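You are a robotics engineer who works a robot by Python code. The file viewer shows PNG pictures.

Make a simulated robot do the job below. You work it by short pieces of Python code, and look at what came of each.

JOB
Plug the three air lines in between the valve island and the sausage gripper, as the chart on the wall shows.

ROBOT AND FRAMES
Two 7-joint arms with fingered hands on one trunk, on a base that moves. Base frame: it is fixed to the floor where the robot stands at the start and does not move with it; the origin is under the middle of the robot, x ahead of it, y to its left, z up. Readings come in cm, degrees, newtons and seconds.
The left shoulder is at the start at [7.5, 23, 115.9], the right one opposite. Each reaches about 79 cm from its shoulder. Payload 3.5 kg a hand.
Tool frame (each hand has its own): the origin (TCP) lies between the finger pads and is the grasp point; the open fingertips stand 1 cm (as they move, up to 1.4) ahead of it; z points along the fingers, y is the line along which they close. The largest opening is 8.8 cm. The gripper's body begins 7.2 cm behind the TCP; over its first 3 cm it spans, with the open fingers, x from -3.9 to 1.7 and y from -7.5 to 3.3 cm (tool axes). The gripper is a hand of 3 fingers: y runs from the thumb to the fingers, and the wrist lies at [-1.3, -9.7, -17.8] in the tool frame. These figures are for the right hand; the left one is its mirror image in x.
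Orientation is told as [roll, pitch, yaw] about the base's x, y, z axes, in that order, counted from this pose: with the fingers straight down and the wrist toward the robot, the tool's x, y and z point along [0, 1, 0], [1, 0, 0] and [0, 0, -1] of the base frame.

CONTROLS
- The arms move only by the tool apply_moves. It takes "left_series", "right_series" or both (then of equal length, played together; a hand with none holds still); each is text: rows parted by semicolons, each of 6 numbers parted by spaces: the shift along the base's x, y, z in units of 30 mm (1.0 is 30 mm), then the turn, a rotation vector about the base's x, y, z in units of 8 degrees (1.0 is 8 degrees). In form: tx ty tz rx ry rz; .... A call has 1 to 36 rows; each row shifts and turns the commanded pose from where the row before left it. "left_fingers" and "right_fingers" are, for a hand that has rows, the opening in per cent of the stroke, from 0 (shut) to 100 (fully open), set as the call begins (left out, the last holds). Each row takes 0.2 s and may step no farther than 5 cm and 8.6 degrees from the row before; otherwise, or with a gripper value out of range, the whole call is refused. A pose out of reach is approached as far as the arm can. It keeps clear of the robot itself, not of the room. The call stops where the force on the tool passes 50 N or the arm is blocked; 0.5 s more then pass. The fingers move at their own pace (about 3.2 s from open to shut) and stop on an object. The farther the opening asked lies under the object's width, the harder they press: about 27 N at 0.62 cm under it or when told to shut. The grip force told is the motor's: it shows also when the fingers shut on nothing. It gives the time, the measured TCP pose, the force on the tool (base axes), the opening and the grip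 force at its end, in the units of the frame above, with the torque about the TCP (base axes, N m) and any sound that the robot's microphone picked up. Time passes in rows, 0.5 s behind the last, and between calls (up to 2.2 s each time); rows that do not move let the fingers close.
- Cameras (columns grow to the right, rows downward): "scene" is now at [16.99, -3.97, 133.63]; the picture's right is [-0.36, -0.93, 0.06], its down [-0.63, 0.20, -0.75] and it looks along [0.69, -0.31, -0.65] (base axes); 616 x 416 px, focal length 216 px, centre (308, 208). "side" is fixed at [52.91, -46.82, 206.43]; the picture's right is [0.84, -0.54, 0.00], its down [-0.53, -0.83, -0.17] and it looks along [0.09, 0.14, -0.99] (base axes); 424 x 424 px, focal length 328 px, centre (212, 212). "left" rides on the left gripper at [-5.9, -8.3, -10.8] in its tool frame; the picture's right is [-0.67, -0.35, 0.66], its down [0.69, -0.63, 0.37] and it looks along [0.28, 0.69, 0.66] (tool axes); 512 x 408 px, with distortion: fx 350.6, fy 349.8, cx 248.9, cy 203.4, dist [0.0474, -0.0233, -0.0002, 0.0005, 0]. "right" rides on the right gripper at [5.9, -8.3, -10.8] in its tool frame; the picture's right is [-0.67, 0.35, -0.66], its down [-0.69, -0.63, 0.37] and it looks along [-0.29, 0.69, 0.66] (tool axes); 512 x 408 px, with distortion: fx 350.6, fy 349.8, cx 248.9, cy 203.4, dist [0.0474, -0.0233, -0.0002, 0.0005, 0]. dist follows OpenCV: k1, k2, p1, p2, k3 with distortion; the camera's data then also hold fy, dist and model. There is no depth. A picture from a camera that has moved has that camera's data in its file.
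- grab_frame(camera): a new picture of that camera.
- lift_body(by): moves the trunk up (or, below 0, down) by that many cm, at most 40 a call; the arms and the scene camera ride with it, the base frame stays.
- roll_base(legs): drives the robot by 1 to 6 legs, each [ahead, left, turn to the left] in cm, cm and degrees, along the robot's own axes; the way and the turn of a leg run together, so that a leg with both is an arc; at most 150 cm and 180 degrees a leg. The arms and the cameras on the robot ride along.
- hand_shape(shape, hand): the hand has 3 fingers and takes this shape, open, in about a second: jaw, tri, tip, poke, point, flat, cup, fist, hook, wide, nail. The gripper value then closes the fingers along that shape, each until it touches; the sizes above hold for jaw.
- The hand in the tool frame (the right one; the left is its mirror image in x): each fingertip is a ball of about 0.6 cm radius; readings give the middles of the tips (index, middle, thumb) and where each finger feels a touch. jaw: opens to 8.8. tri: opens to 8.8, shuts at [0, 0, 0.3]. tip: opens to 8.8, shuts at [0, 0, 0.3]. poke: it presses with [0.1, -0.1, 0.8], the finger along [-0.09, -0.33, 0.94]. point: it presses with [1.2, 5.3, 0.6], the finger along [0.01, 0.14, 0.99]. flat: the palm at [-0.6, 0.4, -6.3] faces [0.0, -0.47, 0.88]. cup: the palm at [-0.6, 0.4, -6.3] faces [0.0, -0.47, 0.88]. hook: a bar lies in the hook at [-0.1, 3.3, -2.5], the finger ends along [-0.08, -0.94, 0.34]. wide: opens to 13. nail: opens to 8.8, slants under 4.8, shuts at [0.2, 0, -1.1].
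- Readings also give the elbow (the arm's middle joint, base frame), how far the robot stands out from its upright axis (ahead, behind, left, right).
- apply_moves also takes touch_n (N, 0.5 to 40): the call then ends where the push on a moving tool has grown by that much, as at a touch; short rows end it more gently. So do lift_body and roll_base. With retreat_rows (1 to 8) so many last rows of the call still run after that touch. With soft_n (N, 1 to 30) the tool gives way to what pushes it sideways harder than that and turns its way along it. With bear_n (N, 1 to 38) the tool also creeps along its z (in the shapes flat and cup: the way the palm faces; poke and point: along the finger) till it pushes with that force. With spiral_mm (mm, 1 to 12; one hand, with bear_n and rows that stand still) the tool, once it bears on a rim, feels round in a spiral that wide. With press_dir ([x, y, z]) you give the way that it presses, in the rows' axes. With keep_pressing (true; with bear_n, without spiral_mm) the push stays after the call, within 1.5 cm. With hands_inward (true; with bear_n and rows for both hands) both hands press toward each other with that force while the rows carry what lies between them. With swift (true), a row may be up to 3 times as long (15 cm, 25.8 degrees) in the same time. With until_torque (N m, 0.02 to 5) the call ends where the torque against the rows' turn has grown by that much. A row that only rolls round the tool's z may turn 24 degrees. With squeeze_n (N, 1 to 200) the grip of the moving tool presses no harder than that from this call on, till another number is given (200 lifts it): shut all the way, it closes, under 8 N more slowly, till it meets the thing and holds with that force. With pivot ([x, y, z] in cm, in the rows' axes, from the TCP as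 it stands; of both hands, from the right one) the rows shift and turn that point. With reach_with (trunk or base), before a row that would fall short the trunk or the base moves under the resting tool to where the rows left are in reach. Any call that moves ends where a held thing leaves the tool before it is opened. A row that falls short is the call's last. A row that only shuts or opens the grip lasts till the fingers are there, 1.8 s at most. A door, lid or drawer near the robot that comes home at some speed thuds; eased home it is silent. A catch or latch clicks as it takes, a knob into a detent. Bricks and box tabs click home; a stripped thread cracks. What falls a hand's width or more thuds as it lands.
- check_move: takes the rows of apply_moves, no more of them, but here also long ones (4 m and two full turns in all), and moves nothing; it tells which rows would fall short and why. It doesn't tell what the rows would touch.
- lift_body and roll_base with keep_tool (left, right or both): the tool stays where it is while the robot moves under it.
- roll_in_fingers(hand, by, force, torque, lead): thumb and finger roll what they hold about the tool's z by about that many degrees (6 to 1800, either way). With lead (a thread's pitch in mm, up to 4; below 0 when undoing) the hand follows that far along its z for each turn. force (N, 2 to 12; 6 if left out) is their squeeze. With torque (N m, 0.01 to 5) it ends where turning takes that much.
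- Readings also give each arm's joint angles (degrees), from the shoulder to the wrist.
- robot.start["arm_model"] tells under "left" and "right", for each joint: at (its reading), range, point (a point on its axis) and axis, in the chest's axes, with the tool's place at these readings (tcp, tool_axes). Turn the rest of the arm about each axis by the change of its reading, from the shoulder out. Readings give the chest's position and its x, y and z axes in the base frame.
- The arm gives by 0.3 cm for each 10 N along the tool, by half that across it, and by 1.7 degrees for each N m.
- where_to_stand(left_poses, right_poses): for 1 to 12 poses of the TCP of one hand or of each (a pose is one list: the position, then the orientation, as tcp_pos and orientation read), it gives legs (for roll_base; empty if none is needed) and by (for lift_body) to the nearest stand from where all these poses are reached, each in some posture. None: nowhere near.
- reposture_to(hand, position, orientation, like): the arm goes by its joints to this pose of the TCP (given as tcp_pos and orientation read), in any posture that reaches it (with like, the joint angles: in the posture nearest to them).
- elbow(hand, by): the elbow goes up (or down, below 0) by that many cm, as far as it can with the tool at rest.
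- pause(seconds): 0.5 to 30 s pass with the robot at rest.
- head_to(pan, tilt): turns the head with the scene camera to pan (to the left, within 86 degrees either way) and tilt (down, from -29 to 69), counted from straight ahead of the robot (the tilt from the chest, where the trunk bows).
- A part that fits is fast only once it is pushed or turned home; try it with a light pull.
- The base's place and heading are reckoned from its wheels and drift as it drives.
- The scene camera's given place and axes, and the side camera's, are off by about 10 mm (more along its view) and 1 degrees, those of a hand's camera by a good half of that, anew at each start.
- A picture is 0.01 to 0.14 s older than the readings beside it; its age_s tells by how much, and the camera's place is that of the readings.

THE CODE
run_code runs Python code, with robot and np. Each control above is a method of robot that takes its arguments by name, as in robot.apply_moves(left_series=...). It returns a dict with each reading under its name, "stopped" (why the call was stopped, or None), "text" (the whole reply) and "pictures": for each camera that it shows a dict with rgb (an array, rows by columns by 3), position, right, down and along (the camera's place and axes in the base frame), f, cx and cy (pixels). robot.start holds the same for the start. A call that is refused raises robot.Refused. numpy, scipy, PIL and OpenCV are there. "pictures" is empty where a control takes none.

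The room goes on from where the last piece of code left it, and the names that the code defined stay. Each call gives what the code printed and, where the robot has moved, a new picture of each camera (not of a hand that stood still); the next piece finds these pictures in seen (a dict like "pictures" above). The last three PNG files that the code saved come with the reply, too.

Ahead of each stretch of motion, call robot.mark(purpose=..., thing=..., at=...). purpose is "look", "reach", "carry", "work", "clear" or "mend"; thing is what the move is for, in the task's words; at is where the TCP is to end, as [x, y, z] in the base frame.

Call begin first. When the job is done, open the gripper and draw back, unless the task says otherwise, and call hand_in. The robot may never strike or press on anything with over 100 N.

Request:
begin()

```text
The code runs in /workdir/runs/start0.
time_s: 0.0
left_tcp_pos: [49.52, -0.44, 128.61]
left_orientation: [0.2, 0.1, 0.1]
left_wrist_force: [0.4, 0.1, -0.1]
left_ft_torque: [0.01, 0.0, -0.02]
left_width: 8.75
left_gripper_force: 0.0
left_shape: jaw
left_fingertips: [[-0.47, 5.0, 0.23], [0.87, 4.97, 0.27], [-0.03, -4.93, 0.12]]
left_joint angles: [141.0, 41.9, -81.3, 77.0, 134.1, -111.2, 102.1]
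left_elbow: [28.78, 25.9, 137.33]
right_tcp_pos: [33.53, -40.72, 117.83]
right_orientation: [0.0, 0.1, 0.2]
right_wrist_force: [-0.2, 0.2, 0.7]
right_ft_torque: [0.0, -0.01, -0.02]
right_width: 8.79
right_gripper_force: 0.1
right_shape: jaw
right_fingertips: [[0.51, 4.85, 0.24], [-0.91, 5.01, 0.28], [0.01, -5.02, 0.1]]
right_joint angles: [-24.3, 93.8, 79.0, 119.8, 139.7, -115.9, 69.2]
right_elbow: [4.79, -54.09, 118.05]
trunk travel left (down, up): [-21.0, 24.4]
robot x, y, heading: [-0.02, -0.01, -0.1]
stands out: [56.0, 23.0, 31.9, 60.8]
chest position: [2.15, -0.25, 113.24]
chest axes: [[0.9871, 0.0003, -0.1601], [0.0, 1.0, 0.0016], [0.1601, -0.0016, 0.9871]]
head pan, tilt: [-21.6, 32.3]
at 0 s; pictures: scene, right, left, side
```

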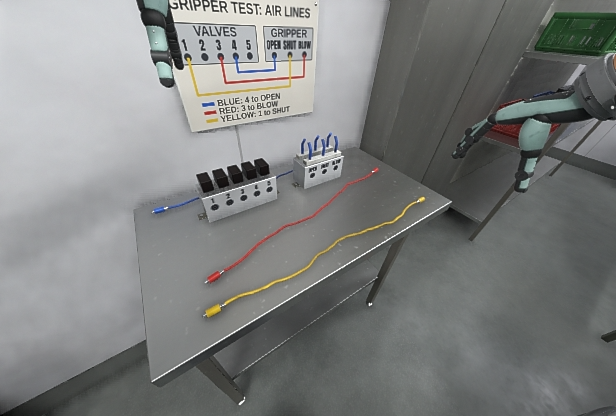

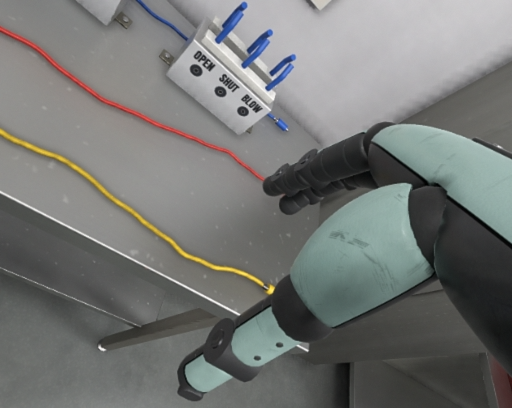

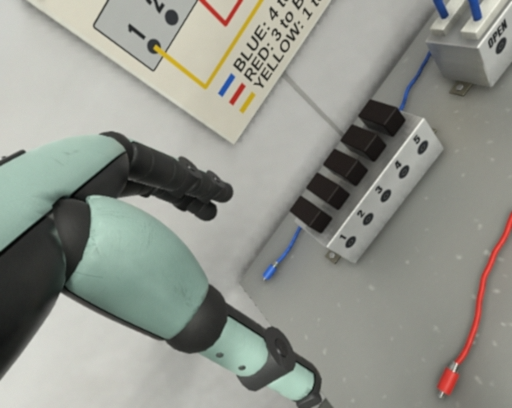

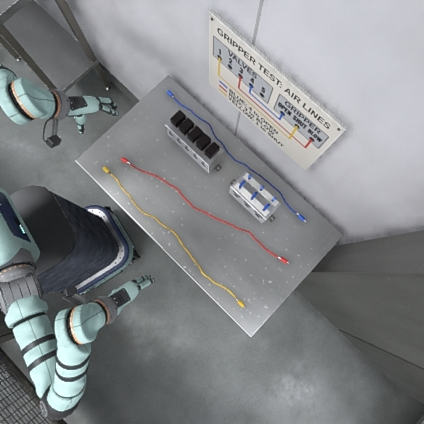

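```python
import os, json
print(os.getcwd(), os.listdir('.'))
S=robot.start
for k,v in S.items():
    if k=='pictures':
        for c,p in v.items():
            print(c,{kk:(vv if kk!='rgb' else vv.shape) for kk,vv in p.items()})
    elif k!='text': print(k,v)
from PIL import Image
def up(p,name,box=None,s=3):
    im=Image.fromarray(p['rgb'] if isinstance(p,dict) else p)
    if box: im=im.crop(box)
    im=im.resize((int(im.width*s),int(im.height*s)),Image.BICUBIC); im.save(name)
P0=S['pictures']
up(P0['scene'],'a.png',(130,0,460,330),4)
up(P0['side'],'b.png',(70,0,360,340),4)
```

```text
/workdir/runs/start0 ['now.json', '.link', '.new', '.mark', '.shown', 'printed.txt', 'pics']
stopped None
time_s 0.0
left_tcp_pos [49.52, -0.44, 128.61]
left_orientation [0.2, 0.1, 0.1]
left_wrist_force [0.4, 0.1, -0.1]
left_ft_torque [0.01, 0.0, -0.02]
left_width 8.75
left_gripper_force 0.0
left_shape jaw
left_fingertips [[-0.47, 5.0, 0.23], [0.87, 4.97, 0.27], [-0.03, -4.93, 0.12]]
left_joint angles [141.0, 41.9, -81.3, 77.0, 134.1, -111.2, 102.1]
left_elbow [28.78, 25.9, 137.33]
right_tcp_pos [33.53, -40.72, 117.83]
right_orientation [0.0, 0.1, 0.2]
right_wrist_force [-0.2, 0.2, 0.7]
right_ft_torque [0.0, -0.01, -0.02]
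right_width 8.79
right_gripper_force 0.1
right_shape jaw
right_fingertips [[0.51, 4.85, 0.24], [-0.91, 5.01, 0.28], [0.01, -5.02, 0.1]]
right_joint angles [-24.3, 93.8, 79.0, 119.8, 139.7, -115.9, 69.2]
right_elbow [4.79, -54.09, 118.05]
trunk travel left (down, up) [-21.0, 24.4]
robot x, y, heading [-0.02, -0.01, -0.1]
stands out [56.0, 23.0, 31.9, 60.8]
chest position [2.15, -0.25, 113.24]
chest axes [[0.9871, 0.0003, -0.1601], [0.0, 1.0, 0.0016], [0.1601, -0.0016, 0.9871]]
head pan, tilt [-21.6, 32.3]
scene {'position': array([ 16.99,  -3.97, 133.63]), 'right': array([-0.3633, -0.9299,  0.0574]), 'down': array([-0.6258,  0.1979, -0.7545]), 'along': array([ 0.6902, -0.31  , -0.6538]), 'f': 215.7, 'cx': 308.0, 'cy': 208.0, 'age_s': 0.033, 'rgb': (416, 616, 3)}
right {'position': array([ 25.13, -34.92, 128.71]), 'right': array([ 0.3485, -0.67  ,  0.6554]), 'down': array([-0.6301, -0.6852, -0.3654]), 'along': array([ 0.6939, -0.2856, -0.661 ]), 'f': 350.6, 'cx': 248.9, 'cy': 203.4, 'fy': 349.8, 'dist': array([ 0.0474, -0.0233, -0.0002,  0.0005,  0.    ]), 'model': 'radial', 'age_s': 0.044, 'rgb': (408, 512, 3)}
left {'position': array([ 41.16,  -6.37, 139.35]), 'right': array([-0.3489, -0.6686, -0.6566]), 'down': array([-0.6291,  0.6864, -0.3647]), 'along': array([ 0.6946,  0.2858, -0.6602]), 'f': 350.6, 'cx': 248.9, 'cy': 203.4, 'fy': 349.8, 'dist': array([ 0.0474, -0.0233, -0.0002,  0.0005,  0.    ]), 'model': 'radial', 'age_s': 0.038, 'rgb': (408, 512, 3)}
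side {'position': array([ 52.91, -46.82, 206.43]), 'right': array([ 0.8432, -0.5376,  0.    ]), 'down': array([-0.5297, -0.8308, -0.1711]), 'along': array([ 0.092 ,  0.1443, -0.9852]), 'f': 327.6, 'cx': 212.0, 'cy': 212.0, 'age_s': 0.023, 'rgb': (424, 424, 3)}
arm_model {'left': {'at': [140.96, 41.87, -81.27, 76.95, 134.12, -111.17, 102.06], 'range': [[-66.0, 170.0], [-23.0, 147.0], [-147.0, 147.0], [2.0, 144.0], [-164.0, 164.0], [-164.0, 164.0], [-172.0, 172.0]], 'point': [[3.72, 17.48, 0.06], [4.97, 23.18, 3.44], [10.12, 24.91, 10.65], [22.55, 26.11, 27.87], [26.51, 18.94, 32.88], [31.69, 1.21, 38.92], [35.66, 1.2, 35.12]], 'axis': [[0.0005, -0.9558, -0.294], [-0.7782, -0.185, 0.6001], [-0.5704, -0.1915, -0.7987], [0.8091, 0.0365, -0.5866], [-0.2666, 0.9123, -0.311], [-0.9466, 0.1807, -0.2669], [-0.7228, 0.0017, 0.691]], 'slides': [False, False, False, False, False, False, False], 'tcp': [44.12, -0.1, 22.94], 'tool_axes': [[0.0004, 1.0, -0.0021], [0.9869, 0.0, 0.1614], [0.1614, -0.0022, -0.9869]]}, 'right': {'at': [-24.25, 93.8, 78.98, 119.79, 139.72, -115.89, 69.16], 'range': [[-66.0, 170.0], [-23.0, 147.0], [-147.0, 147.0], [2.0, 144.0], [-164.0, 164.0], [-164.0, 164.0], [-172.0, 172.0]], 'point': [[3.71, -17.12, 0.11], [2.89, -23.81, 0.29], [2.03, -32.77, 1.08], [1.65, -53.62, 5.3], [7.13, -51.43, 12.86], [17.58, -41.55, 25.94], [21.55, -41.55, 22.13]], 'axis': [[-0.0009, -0.9549, 0.297], [-0.9126, 0.1222, 0.3901], [-0.0956, -0.9916, 0.0871], [-0.8198, 0.1281, 0.5581], [0.5374, 0.5083, 0.6729], [0.921, -0.3071, 0.2397], [0.7226, -0.001, -0.6912]], 'slides': [False, False, False, False, False, False, False], 'tcp': [30.01, -40.3, 9.94], 'tool_axes': [[-0.0006, 1.0, -0.0021], [0.9869, 0.0009, 0.1611], [0.1611, -0.0019, -0.9869]]}}
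at 0 s; pictures: a.png, b.png
```

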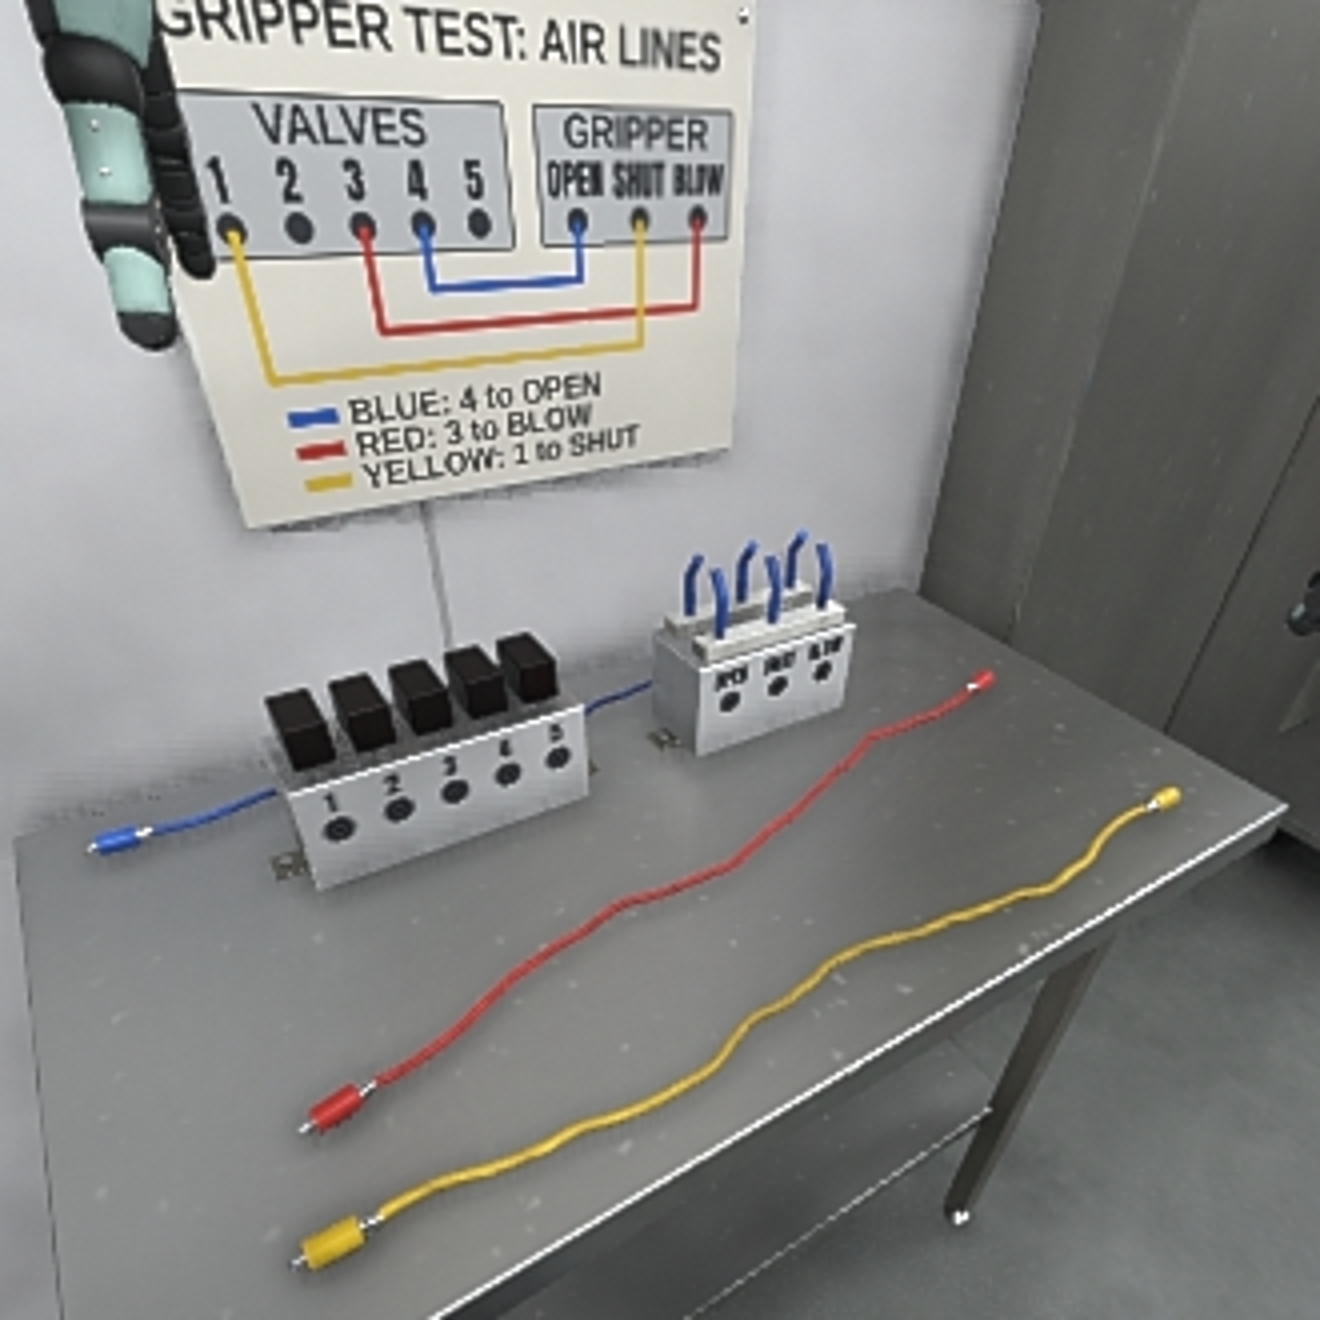

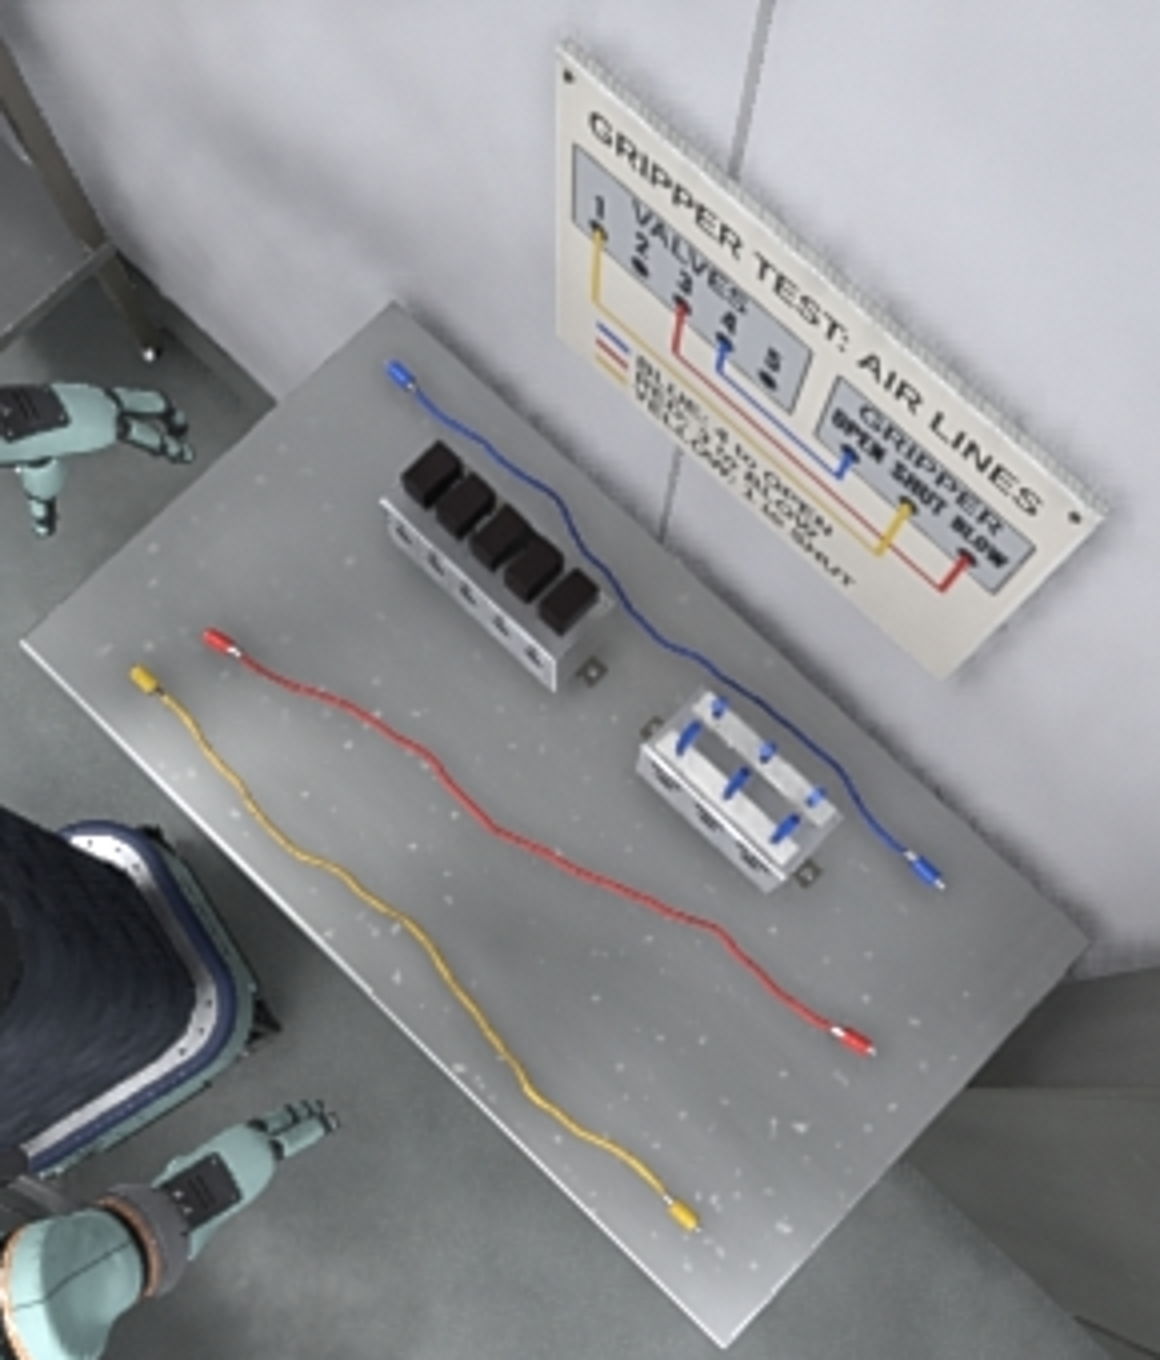

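```python
up(P0['left'],'a.png',(240,80,512,408),4)
up(P0['right'],'b.png',(140,0,340,200),6)
up(P0['scene'],'c.png',(190,120,360,240),8)
```

```text
at 0 s; pictures: a.png, b.png, c.png
```

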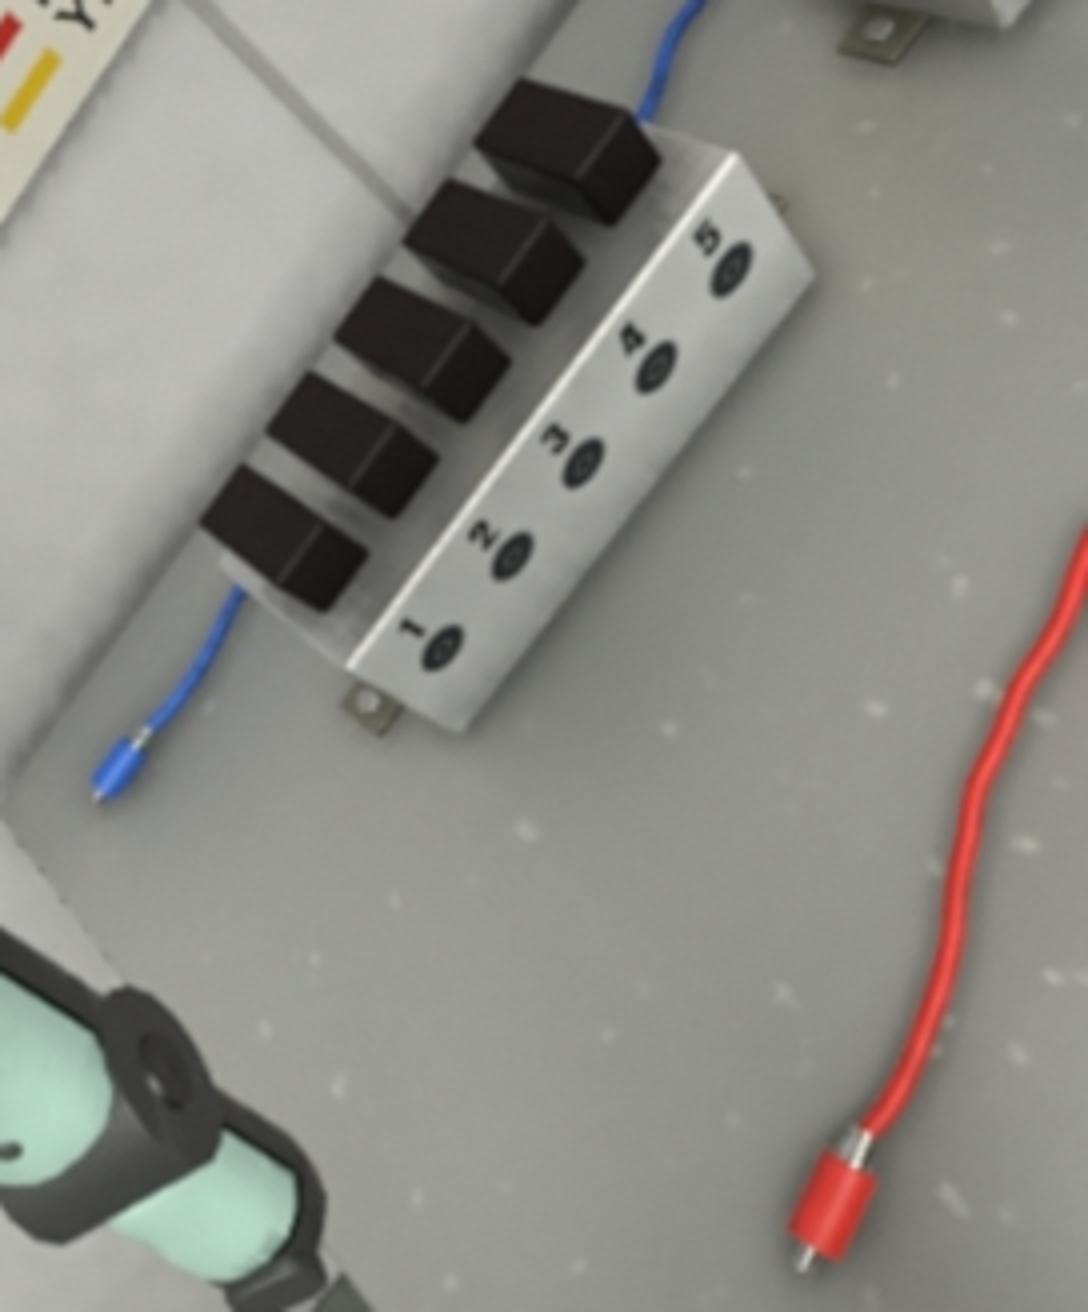

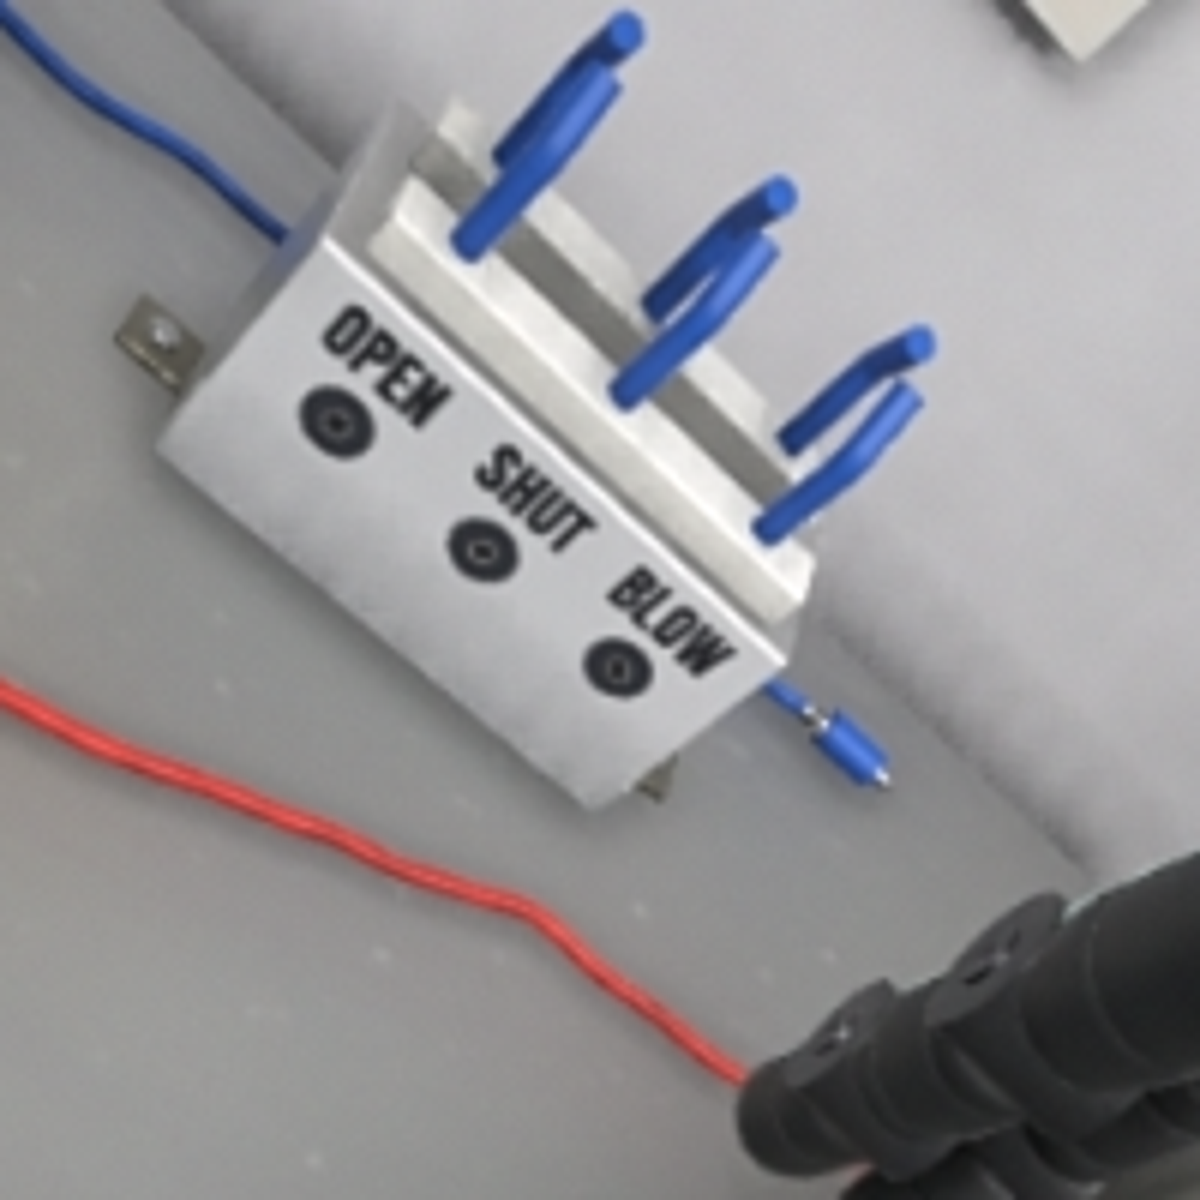

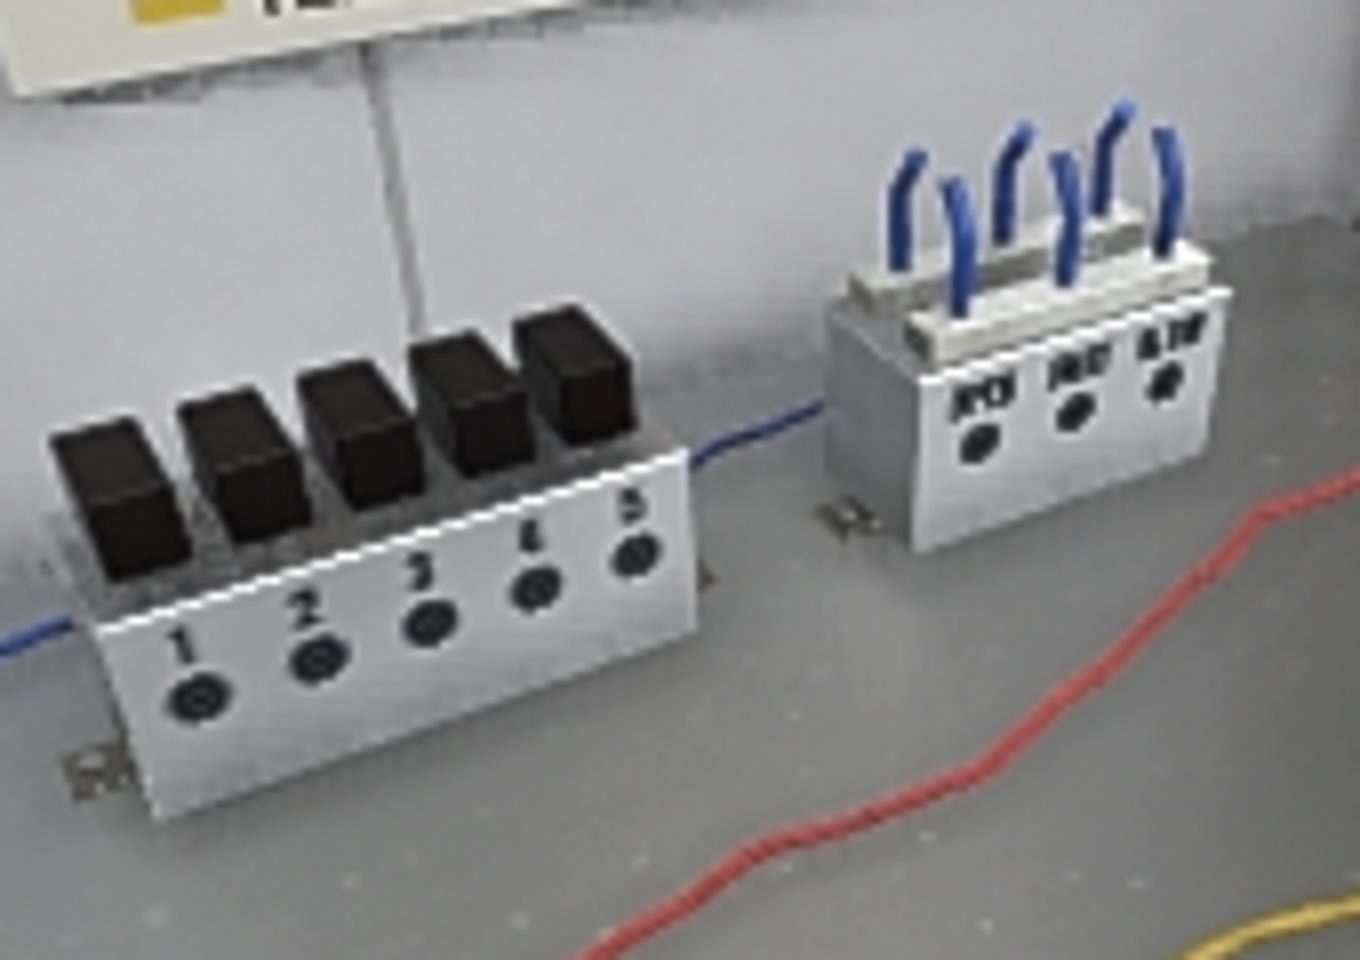

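```python
import cv2
from scipy.spatial.transform import Rotation as Rot
from scipy.optimize import least_squares
np.set_printoptions(precision=2,suppress=True,linewidth=160)
def Rc(p): return np.array([p['right'],p['down'],p['along']],float).T
def ray(p,uv):
    K=np.array([[p['f'],0,p['cx']],[0,p.get('fy',p['f']),p['cy']],[0,0,1.]])
    d=np.array(p.get('dist',np.zeros(5)),float)
    x=cv2.undistortPoints(np.array([[uv]],float),K,d)[0,0]
    v=Rc(p)@np.array([x[0],x[1],1.]); return np.array(p['position'],float),v/np.linalg.norm(v)
def proj(p,X):
    X=np.atleast_2d(np.array(X,float)); c=(X-p['position'])@Rc(p)
    x=c[:,0]/c[:,2];y=c[:,1]/c[:,2]
    k1,k2,p1,p2,k3=p.get('dist',np.zeros(5)); r2=x*x+y*y
    g=1+k1*r2+k2*r2*r2+k3*r2**3
    xd=x*g+2*p1*x*y+p2*(r2+2*x*x); yd=y*g+p1*(r2+2*y*y)+2*p2*x*y
    o=np.c_[p['f']*xd+p['cx'],p.get('fy',p['f'])*yd+p['cy']]
    return o[0] if len(o)==1 else o
def tri(obs):
    A=np.zeros((3,3));b=np.zeros(3)
    for p,uv in obs:
        o,v=ray(p,uv);M=np.eye(3)-np.outer(v,v);A+=M;b+=M@o
    X=np.linalg.solve(A,b)
    return X,[np.round(proj(p,X)-uv,1) for p,uv in obs]
def onz(p,uv,z):
    o,v=ray(p,uv);return o+v*(z-o[2])/v[2]
sc=lambda x,y:np.array([130+x/4,y/4]); sd=lambda x,y:np.array([70+x/4,y/4])
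lf=lambda x,y:np.array([240+x/4,80+y/4]); rt=lambda x,y:np.array([140+x/6,y/6]); s8=lambda x,y:np.array([190+x/8,120+y/8])
O={
'v1':dict(scene=s8(199,698),left=lf(442,647),side=sd(404,535)),
'v2':dict(scene=s8(319,659),left=lf(512,556),side=sd(436,566)),
'v3':dict(scene=s8(430,622),left=lf(583,463),side=sd(468,596)),
'v4':dict(scene=s8(536,587),left=lf(656,367),side=sd(501,627)),
'v5':dict(scene=s8(636,554),left=lf(731,269),side=sd(534,657)),
'open':dict(scene=s8(979,442),right=rt(337,422),left=np.array([501,47.5])),
'shut':dict(scene=s8(1075,411),right=rt(483,549)),
'blow':dict(scene=s8(1165,382),right=rt(618,666)),
'vTL':dict(scene=s8(98,628),left=lf(349,664),side=sd(381,500)),
'vTR':dict(scene=s8(688,450),left=lf(735,152),side=sd(556,662)),
'vBL':dict(scene=s8(158,821),left=lf(461,734)),
'vBR':dict(scene=s8(697,630),left=lf(815,272),side=sd(556,689)),
'gTL':dict(scene=s8(919,379),right=rt(327,240),side=sd(640,748)),
'gTR':dict(scene=s8(1231,289),right=rt(785,662),side=sd(781,875)),
'gBL':dict(scene=s8(914,553),right=rt(157,450),left=lf(1008,27)),
'gBR':dict(scene=s8(1204,453),right=rt(590,812),side=sd(768,893)),
'bL':dict(scene=sc(116,840),left=lf(118,769),side=sd(399,376)),
'bR':dict(right=rt(851,748),side=sd(926,869)),
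'rL':dict(scene=sc(336,1107),left=lf(833,1207),side=sd(218,641)),
'rR':dict(scene=sc(983,680),side=sd(855,1041)),
'yL':dict(scene=sc(333,1242),side=sd(145,680)),
'yR':dict(scene=sc(1167,798),side=sd(684,1214)),
'tFR':dict(scene=sc(1289,806),side=sd(724,1347)),
'tFL':dict(scene=np.array([151.5,381]),side=sd(21,642)),
'tBL':dict(scene=sc(15,838),side=sd(394,300)),
'tBR':dict(scene=sc(905,588),side=sd(1090,942)),
}
for k,o in O.items():
    X,e=tri([(P0[c],uv) for c,uv in o.items()]); print(k,X,list(o),e)
```

```text
v1 [66.62  1.65 94.75] ['scene', 'left', 'side'] [array([-1.8, -1.5]), array([5.6, 2.6]), array([ 0.8, -0.5])]
v2 [67.54 -2.32 94.71] ['scene', 'left', 'side'] [array([-1.7, -1.4]), array([6.3, 2.1]), array([ 0.8, -0.7])]
v3 [68.48 -6.23 94.69] ['scene', 'left', 'side'] [array([-1.6, -1.3]), array([6.6, 1.8]), array([ 0.7, -0.8])]
v4 [ 69.47 -10.2   94.62] ['scene', 'left', 'side'] [array([-1.6, -1.1]), array([7.2, 1.3]), array([ 0.7, -1. ])]
v5 [ 70.46 -14.15  94.57] ['scene', 'left', 'side'] [array([-1.6, -1. ]), array([7.6, 0.9]), array([ 0.7, -0.9])]
open [ 76.38 -30.65  92.49] ['scene', 'right', 'left'] [array([-1.9,  0.4]), array([-0.2,  0.2]), array([ 4.9, -4.6])]
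shut [ 75.91 -35.71  93.68] ['scene', 'right'] [array([-0., -0.]), array([-0.,  0.])]
blow [ 76.77 -40.6   93.89] ['scene', 'right'] [array([-0., -0.]), array([-0.,  0.])]
vTL [66.13  3.8  98.66] ['scene', 'left', 'side'] [array([-1.7, -1.7]), array([5.3, 2.9]), array([ 0.9, -0.5])]
vTR [ 71.27 -16.52  98.22] ['scene', 'left', 'side'] [array([-1.7, -0.8]), array([ 8.4, -0.2]), array([ 0.6, -1.1])]
vBL [67.98  4.42 87.93] ['scene', 'left'] [array([-1.7, -0. ]), array([ 2.5, -1.4])]
vBR [ 71.26 -16.5   89.73] ['scene', 'left', 'side'] [array([-1.7, -1. ]), array([7.3, 0.9]), array([ 0.8, -0.7])]
gTL [ 73.01 -27.34  98.23] ['scene', 'right', 'side'] [array([1.1, 0.1]), array([-3.4, -3.8]), array([1.1, 0.5])]
gTR [ 76.59 -42.98  98.31] ['scene', 'right', 'side'] [array([-0.3, -0.1]), array([-1.3, -2.4]), array([0.4, 1.5])]
gBL [ 75.91 -27.65  87.52] ['scene', 'right', 'left'] [array([-1.8,  0.2]), array([-0.1,  0.4]), array([ 4.4, -3.4])]
gBR [ 76.63 -43.15  89.77] ['scene', 'right', 'side'] [array([-0.3, -0.1]), array([-0.8, -1. ]), array([0.2, 0.9])]
bL [74.9  17.08 90.97] ['scene', 'left', 'side'] [array([-2.5, -1.6]), array([3.8, 1.8]), array([0.8, 0.1])]
bR [ 89.72 -49.03  90.27] ['right', 'side'] [array([-0.9, -1.5]), array([0.3, 0.9])]
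rL [47.61  3.67 90.89] ['scene', 'left', 'side'] [array([-1.5, -1.4]), array([8.6, 7.6]), array([ 1.7, -0.9])]
rR [ 75.46 -57.93  90.92] ['scene', 'side'] [array([-0.6, -0.2]), array([-0.1,  0.6])]
yL [39.5   3.87 91.36] ['scene', 'side'] [array([-0.,  0.]), array([-0., -0.])]
yR [ 54.84 -62.08  90.84] ['scene', 'side'] [array([-0.6, -0.2]), array([-0.2,  0.5])]
tFR [ 51.66 -73.17  89.79] ['scene', 'side'] [array([-0.8, -0.2]), array([-0.3,  0.7])]
tFL [31.69 13.08 91.37] ['scene', 'side'] [array([-0.3,  0. ]), array([0. , 0.1])]
tBL [78.62 24.44 89.58] ['scene', 'side'] [array([-2.8, -0.5]), array([0.9, 1.6])]
tBR [ 98.05 -62.41  89.84] ['scene', 'side'] [array([-1.2, -0.4]), array([-0.2,  1.7])]
at 0 s; pictures: none, as the robot has not moved
```

```python
def corr(p,e):
    q=dict(p);R=Rc(p);R2=R@Rot.from_rotvec(np.radians(e[3:6])).as_matrix()
    q['position']=np.array(p['position'])+R@e[:3];q['right'],q['down'],q['along']=R2.T;return q
cams=['scene','side','left','right']
free=['bL','bR','rL','rR','yL','yR','tFR','tFL','tBL','tBR']
def blockpts(m):
    zt,hp,hb,vx,vy,va,vs,vw,gx,gy,ga,gs,gw,hpg,hbg=m
    D={}
    t=np.array([-np.sin(np.radians(va)),np.cos(np.radians(va)),0]);c=np.array([vx,vy,zt]);Z=np.array([0,0,1.])
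    for i in range(5):D['v%d'%(i+1)]=c+t*vs*(2-i)+Z*hp
    D['vTL']=c+t*vw+Z*hb;D['vTR']=c-t*vw+Z*hb;D['vBL']=c+t*vw;D['vBR']=c-t*vw
    t=np.array([-np.sin(np.radians(ga)),np.cos(np.radians(ga)),0]);c=np.array([gx,gy,zt])
    for i,k in enumerate(['open','shut','blow']):D[k]=c+t*gs*(1-i)+Z*hpg
    D['gTL']=c+t*gw+Z*hbg;D['gTR']=c-t*gw+Z*hbg;D['gBL']=c+t*gw;D['gBR']=c-t*gw
    return D
def unpack(x):
    E={c:x[6*i:6*i+6] for i,c in enumerate(cams)};m=x[24:39];D=blockpts(m)
    for i,k in enumerate(free):D[k]=np.r_[x[39+2*i:41+2*i],m[0]+(0 if k[0]=='t' else .85)]
    return E,m,D
def res(x):
    E,m,D=unpack(x);r=[]
    for c in cams:
        s=1 if c in('scene','side') else .55
        r+=list(E[c]/(np.array([.6,.6,1.,.6,.6,.6])*s))
    Q={c:corr(P0[c],E[c]) for c in cams}
    for k,o in O.items():
        for c,uv in o.items(): r+=list((proj(Q[c],D[k])-uv)/(.8 if k[0]=='t' else .5))
    return np.array(r)
x0=np.r_[np.zeros(24),90,5,8.5,68.5,-6.2,13,4.1,10.5,75,-35.5,13,5,8,5,8.5,np.concatenate([tri([(P0[c],uv) for c,uv in O[k].items()])[0][:2] for k in free])]
f=least_squares(res,x0,loss='soft_l1');E0,m0,D0=unpack(f.x)
sdv=np.sqrt(np.diag(np.linalg.inv(f.jac.T@f.jac)))
print(f.cost,len(f.fun));print(E0);print(m0,sdv[24:39])
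for k in D0:print(k,D0[k],[np.round(proj(corr(P0[c],E0[c]),D0[k])-uv,1) for c,uv in O[k].items()])
```

```text
16.966240190458677 158
{'scene': array([ 0.34, -0.01,  0.72,  0.12, -0.97,  0.14]), 'side': array([ 0.64, -0.23, -0.26,  0.16,  0.52,  0.17]), 'left': array([ 0.1 , -0.01, -0.16,  0.23,  0.23,  0.07]), 'right': array([-0.19, -0.1 , -0.54,  0.26, -0.03, -0.06])}
[ 88.4    4.69   8.72  70.28  -6.19  13.37   4.19  10.78  76.92 -35.15  12.77   5.19   8.25   4.76   8.73] [0.74 0.11 0.15 0.64 0.37 0.35 0.05 0.14 0.71 0.4  0.51 0.09 0.11 0.1  0.14]
v1 [68.35  1.95 93.09] [array([0. , 0.1]), array([0.2, 0.1]), array([0.1, 0.1])]
v2 [69.32 -2.12 93.09] [array([-0.,  0.]), array([-0. , -0.1]), array([ 0.2, -0.1])]
v3 [70.28 -6.19 93.09] [array([0.1, 0. ]), array([-0. , -0.2]), array([ 0.3, -0. ])]
v4 [ 71.25 -10.26  93.09] [array([0.1, 0. ]), array([-0. , -0.1]), array([ 0.3, -0.2])]
v5 [ 72.22 -14.33  93.09] [array([0.1, 0. ]), array([-0.1,  0. ]), array([0.3, 0. ])]
vTL [67.79  4.3  97.11] [array([-0.5,  0.2]), array([-0.2,  1. ]), array([-0.2, -0.2])]
vTR [ 72.78 -16.68  97.11] [array([-0.1, -0.1]), array([ 0.4, -0.1]), array([-0.4, -0.3])]
vBL [67.79  4.3  88.4 ] [array([ 0.5, -0.1]), array([ 0.1, -0.6])]
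vBR [ 72.78 -16.68  88.4 ] [array([ 0.1, -0.2]), array([-0.3,  0.5]), array([-0.4,  0.3])]
open [ 75.77 -30.09  93.16] [array([-0. ,  0.1]), array([ 0. , -0.1]), array([-0.3, -0.5])]
shut [ 76.92 -35.15  93.16] [array([-0. ,  0.1]), array([-0.1,  0.1])]
blow [ 78.06 -40.2   93.16] [array([0.1, 0.1]), array([-0.1,  0.3])]
gTL [ 75.09 -27.1   97.12] [array([0.4, 0.1]), array([ 0. , -0.1]), array([ 0.6, -0.8])]
gTR [ 78.74 -43.2   97.12] [array([-0.2, -0.1]), array([-0.2, -0. ]), array([0.4, 0.6])]
gBL [ 75.09 -27.1   88.4 ] [array([0.1, 0.1]), array([-0.1, -0.1]), array([0.4, 0.4])]
gBR [ 78.74 -43.2   88.4 ] [array([-0.2,  0. ]), array([ 0.3, -0. ]), array([-0.4, -0.3])]
bL [76.91 17.95 89.25] [array([-0.1, -0.1]), array([ 0.1, -0.1]), array([-0.3, -0. ])]
bR [ 91.89 -49.3   89.25] [array([ 0.3, -0.1]), array([-0.3,  0.1])]
rL [48.74  3.96 89.25] [array([0. , 0.1]), array([-0.1,  0. ]), array([0.2, 0.2])]
rR [ 77.69 -58.54  89.25] [array([0. , 0.2]), array([ 0.1, -0. ])]
yL [41.07  4.46 89.25] [array([-0. , -0.1]), array([-0.2,  0. ])]
yR [ 56.61 -62.71  89.25] [array([-0.1,  0.1]), array([0. , 0.1])]
tFR [ 53.36 -73.81  88.4 ] [array([ 0.1, -0.5]), array([-0.2, -0.1])]
tFL [33.09 14.32 88.4 ] [array([0., 0.]), array([-0. , -0.1])]
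tBL [80.84 25.4  88.4 ] [array([-0.3, -0.7]), array([-0.2,  0.6])]
tBR [100.8  -62.99  88.4 ] [array([-0.5, -0.5]), array([-0.1,  0.4])]
at 0 s; pictures: none, as the robot has not moved
```

```python
TA=12.9
def Rz(a):return Rot.from_euler('z',a,degrees=True).as_matrix()
def Rx(a):return Rot.from_euler('x',a,degrees=True).as_matrix()
def Ry(a):return Rot.from_euler('y',a,degrees=True).as_matrix()
RT=Rz(TA)
for k in D0:print(k,RT.T@D0[k])
def frames(c,n=6):
    L=[]
    for i in range(n):
        r=robot.grab_frame(camera=c);p=r['pictures'][c];L.append(p['rgb'].astype(float))
    p=dict(p);p['rgb']=np.mean(L,0).round().astype(np.uint8);return p
def topview(p,z,n0,n1,t0,t1,s=10,grid=10):
    tt,nn=np.meshgrid(np.arange(t1,t0,-1/s),np.arange(n1,n0,-1/s))
    X=np.c_[nn.ravel(),tt.ravel(),np.full(nn.size,z)]@RT.T
    uv=(proj(p,X)-.5).astype(np.float32).reshape(*nn.shape,2)
    im=cv2.remap(p['rgb'],uv[...,0],uv[...,1],cv2.INTER_CUBIC)
    if grid:
        for n in np.arange(np.ceil(n0/grid)*grid,n1,grid):
            y=int(round((n1-n)*s));cv2.putText(im,'%g'%n,(2,y),0,.45,(0,255,0));
            for t in np.arange(np.ceil(t0/grid)*grid,t1,grid):
                x=int(round((t1-t)*s));cv2.circle(im,(x,y),1,(0,255,0),-1);cv2.putText(im,'%g'%t,(x,12),0,.45,(0,255,0))
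    return im
A0={c:frames(c) for c in cams}
print(robot.grab_frame(camera='side')['text'])
Image.fromarray(topview(corr(A0['side'],E0['side']),89.25,-10,100,-100,30,10)).save('a.png')
up(A0['side'],'b.png',None,3)
up(A0['scene'],'c.png',None,2.2)
```

```text
v1 [ 67.06 -13.35  93.09]
v2 [ 67.09 -17.54  93.09]
v3 [ 67.13 -21.72  93.09]
v4 [ 67.16 -25.91  93.09]
v5 [ 67.2  -30.1   93.09]
vTL [ 67.04 -10.95  97.11]
vTR [ 67.22 -32.5   97.11]
vBL [ 67.04 -10.95  88.4 ]
vBR [ 67.22 -32.5   88.4 ]
open [ 67.14 -46.24  93.16]
shut [ 67.13 -51.43  93.16]
blow [ 67.12 -56.62  93.16]
gTL [ 67.15 -43.18  97.12]
gTR [ 67.11 -59.68  97.12]
gBL [ 67.15 -43.18  88.4 ]
gBR [ 67.11 -59.68  88.4 ]
bL [78.98  0.32 89.25]
bR [ 78.57 -68.57  89.25]
rL [48.4  -7.02 89.25]
rR [ 62.66 -74.41  89.25]
yL [41.03 -4.83 89.25]
yR [ 41.18 -73.76  89.25]
tFR [ 35.53 -83.86  88.4 ]
tFL [35.46  6.57 88.4 ]
tBL [84.47  6.71 88.4 ]
tBR [ 84.2 -83.9  88.4]
taken
at 0 s; pictures: a.png, b.png, c.png
```

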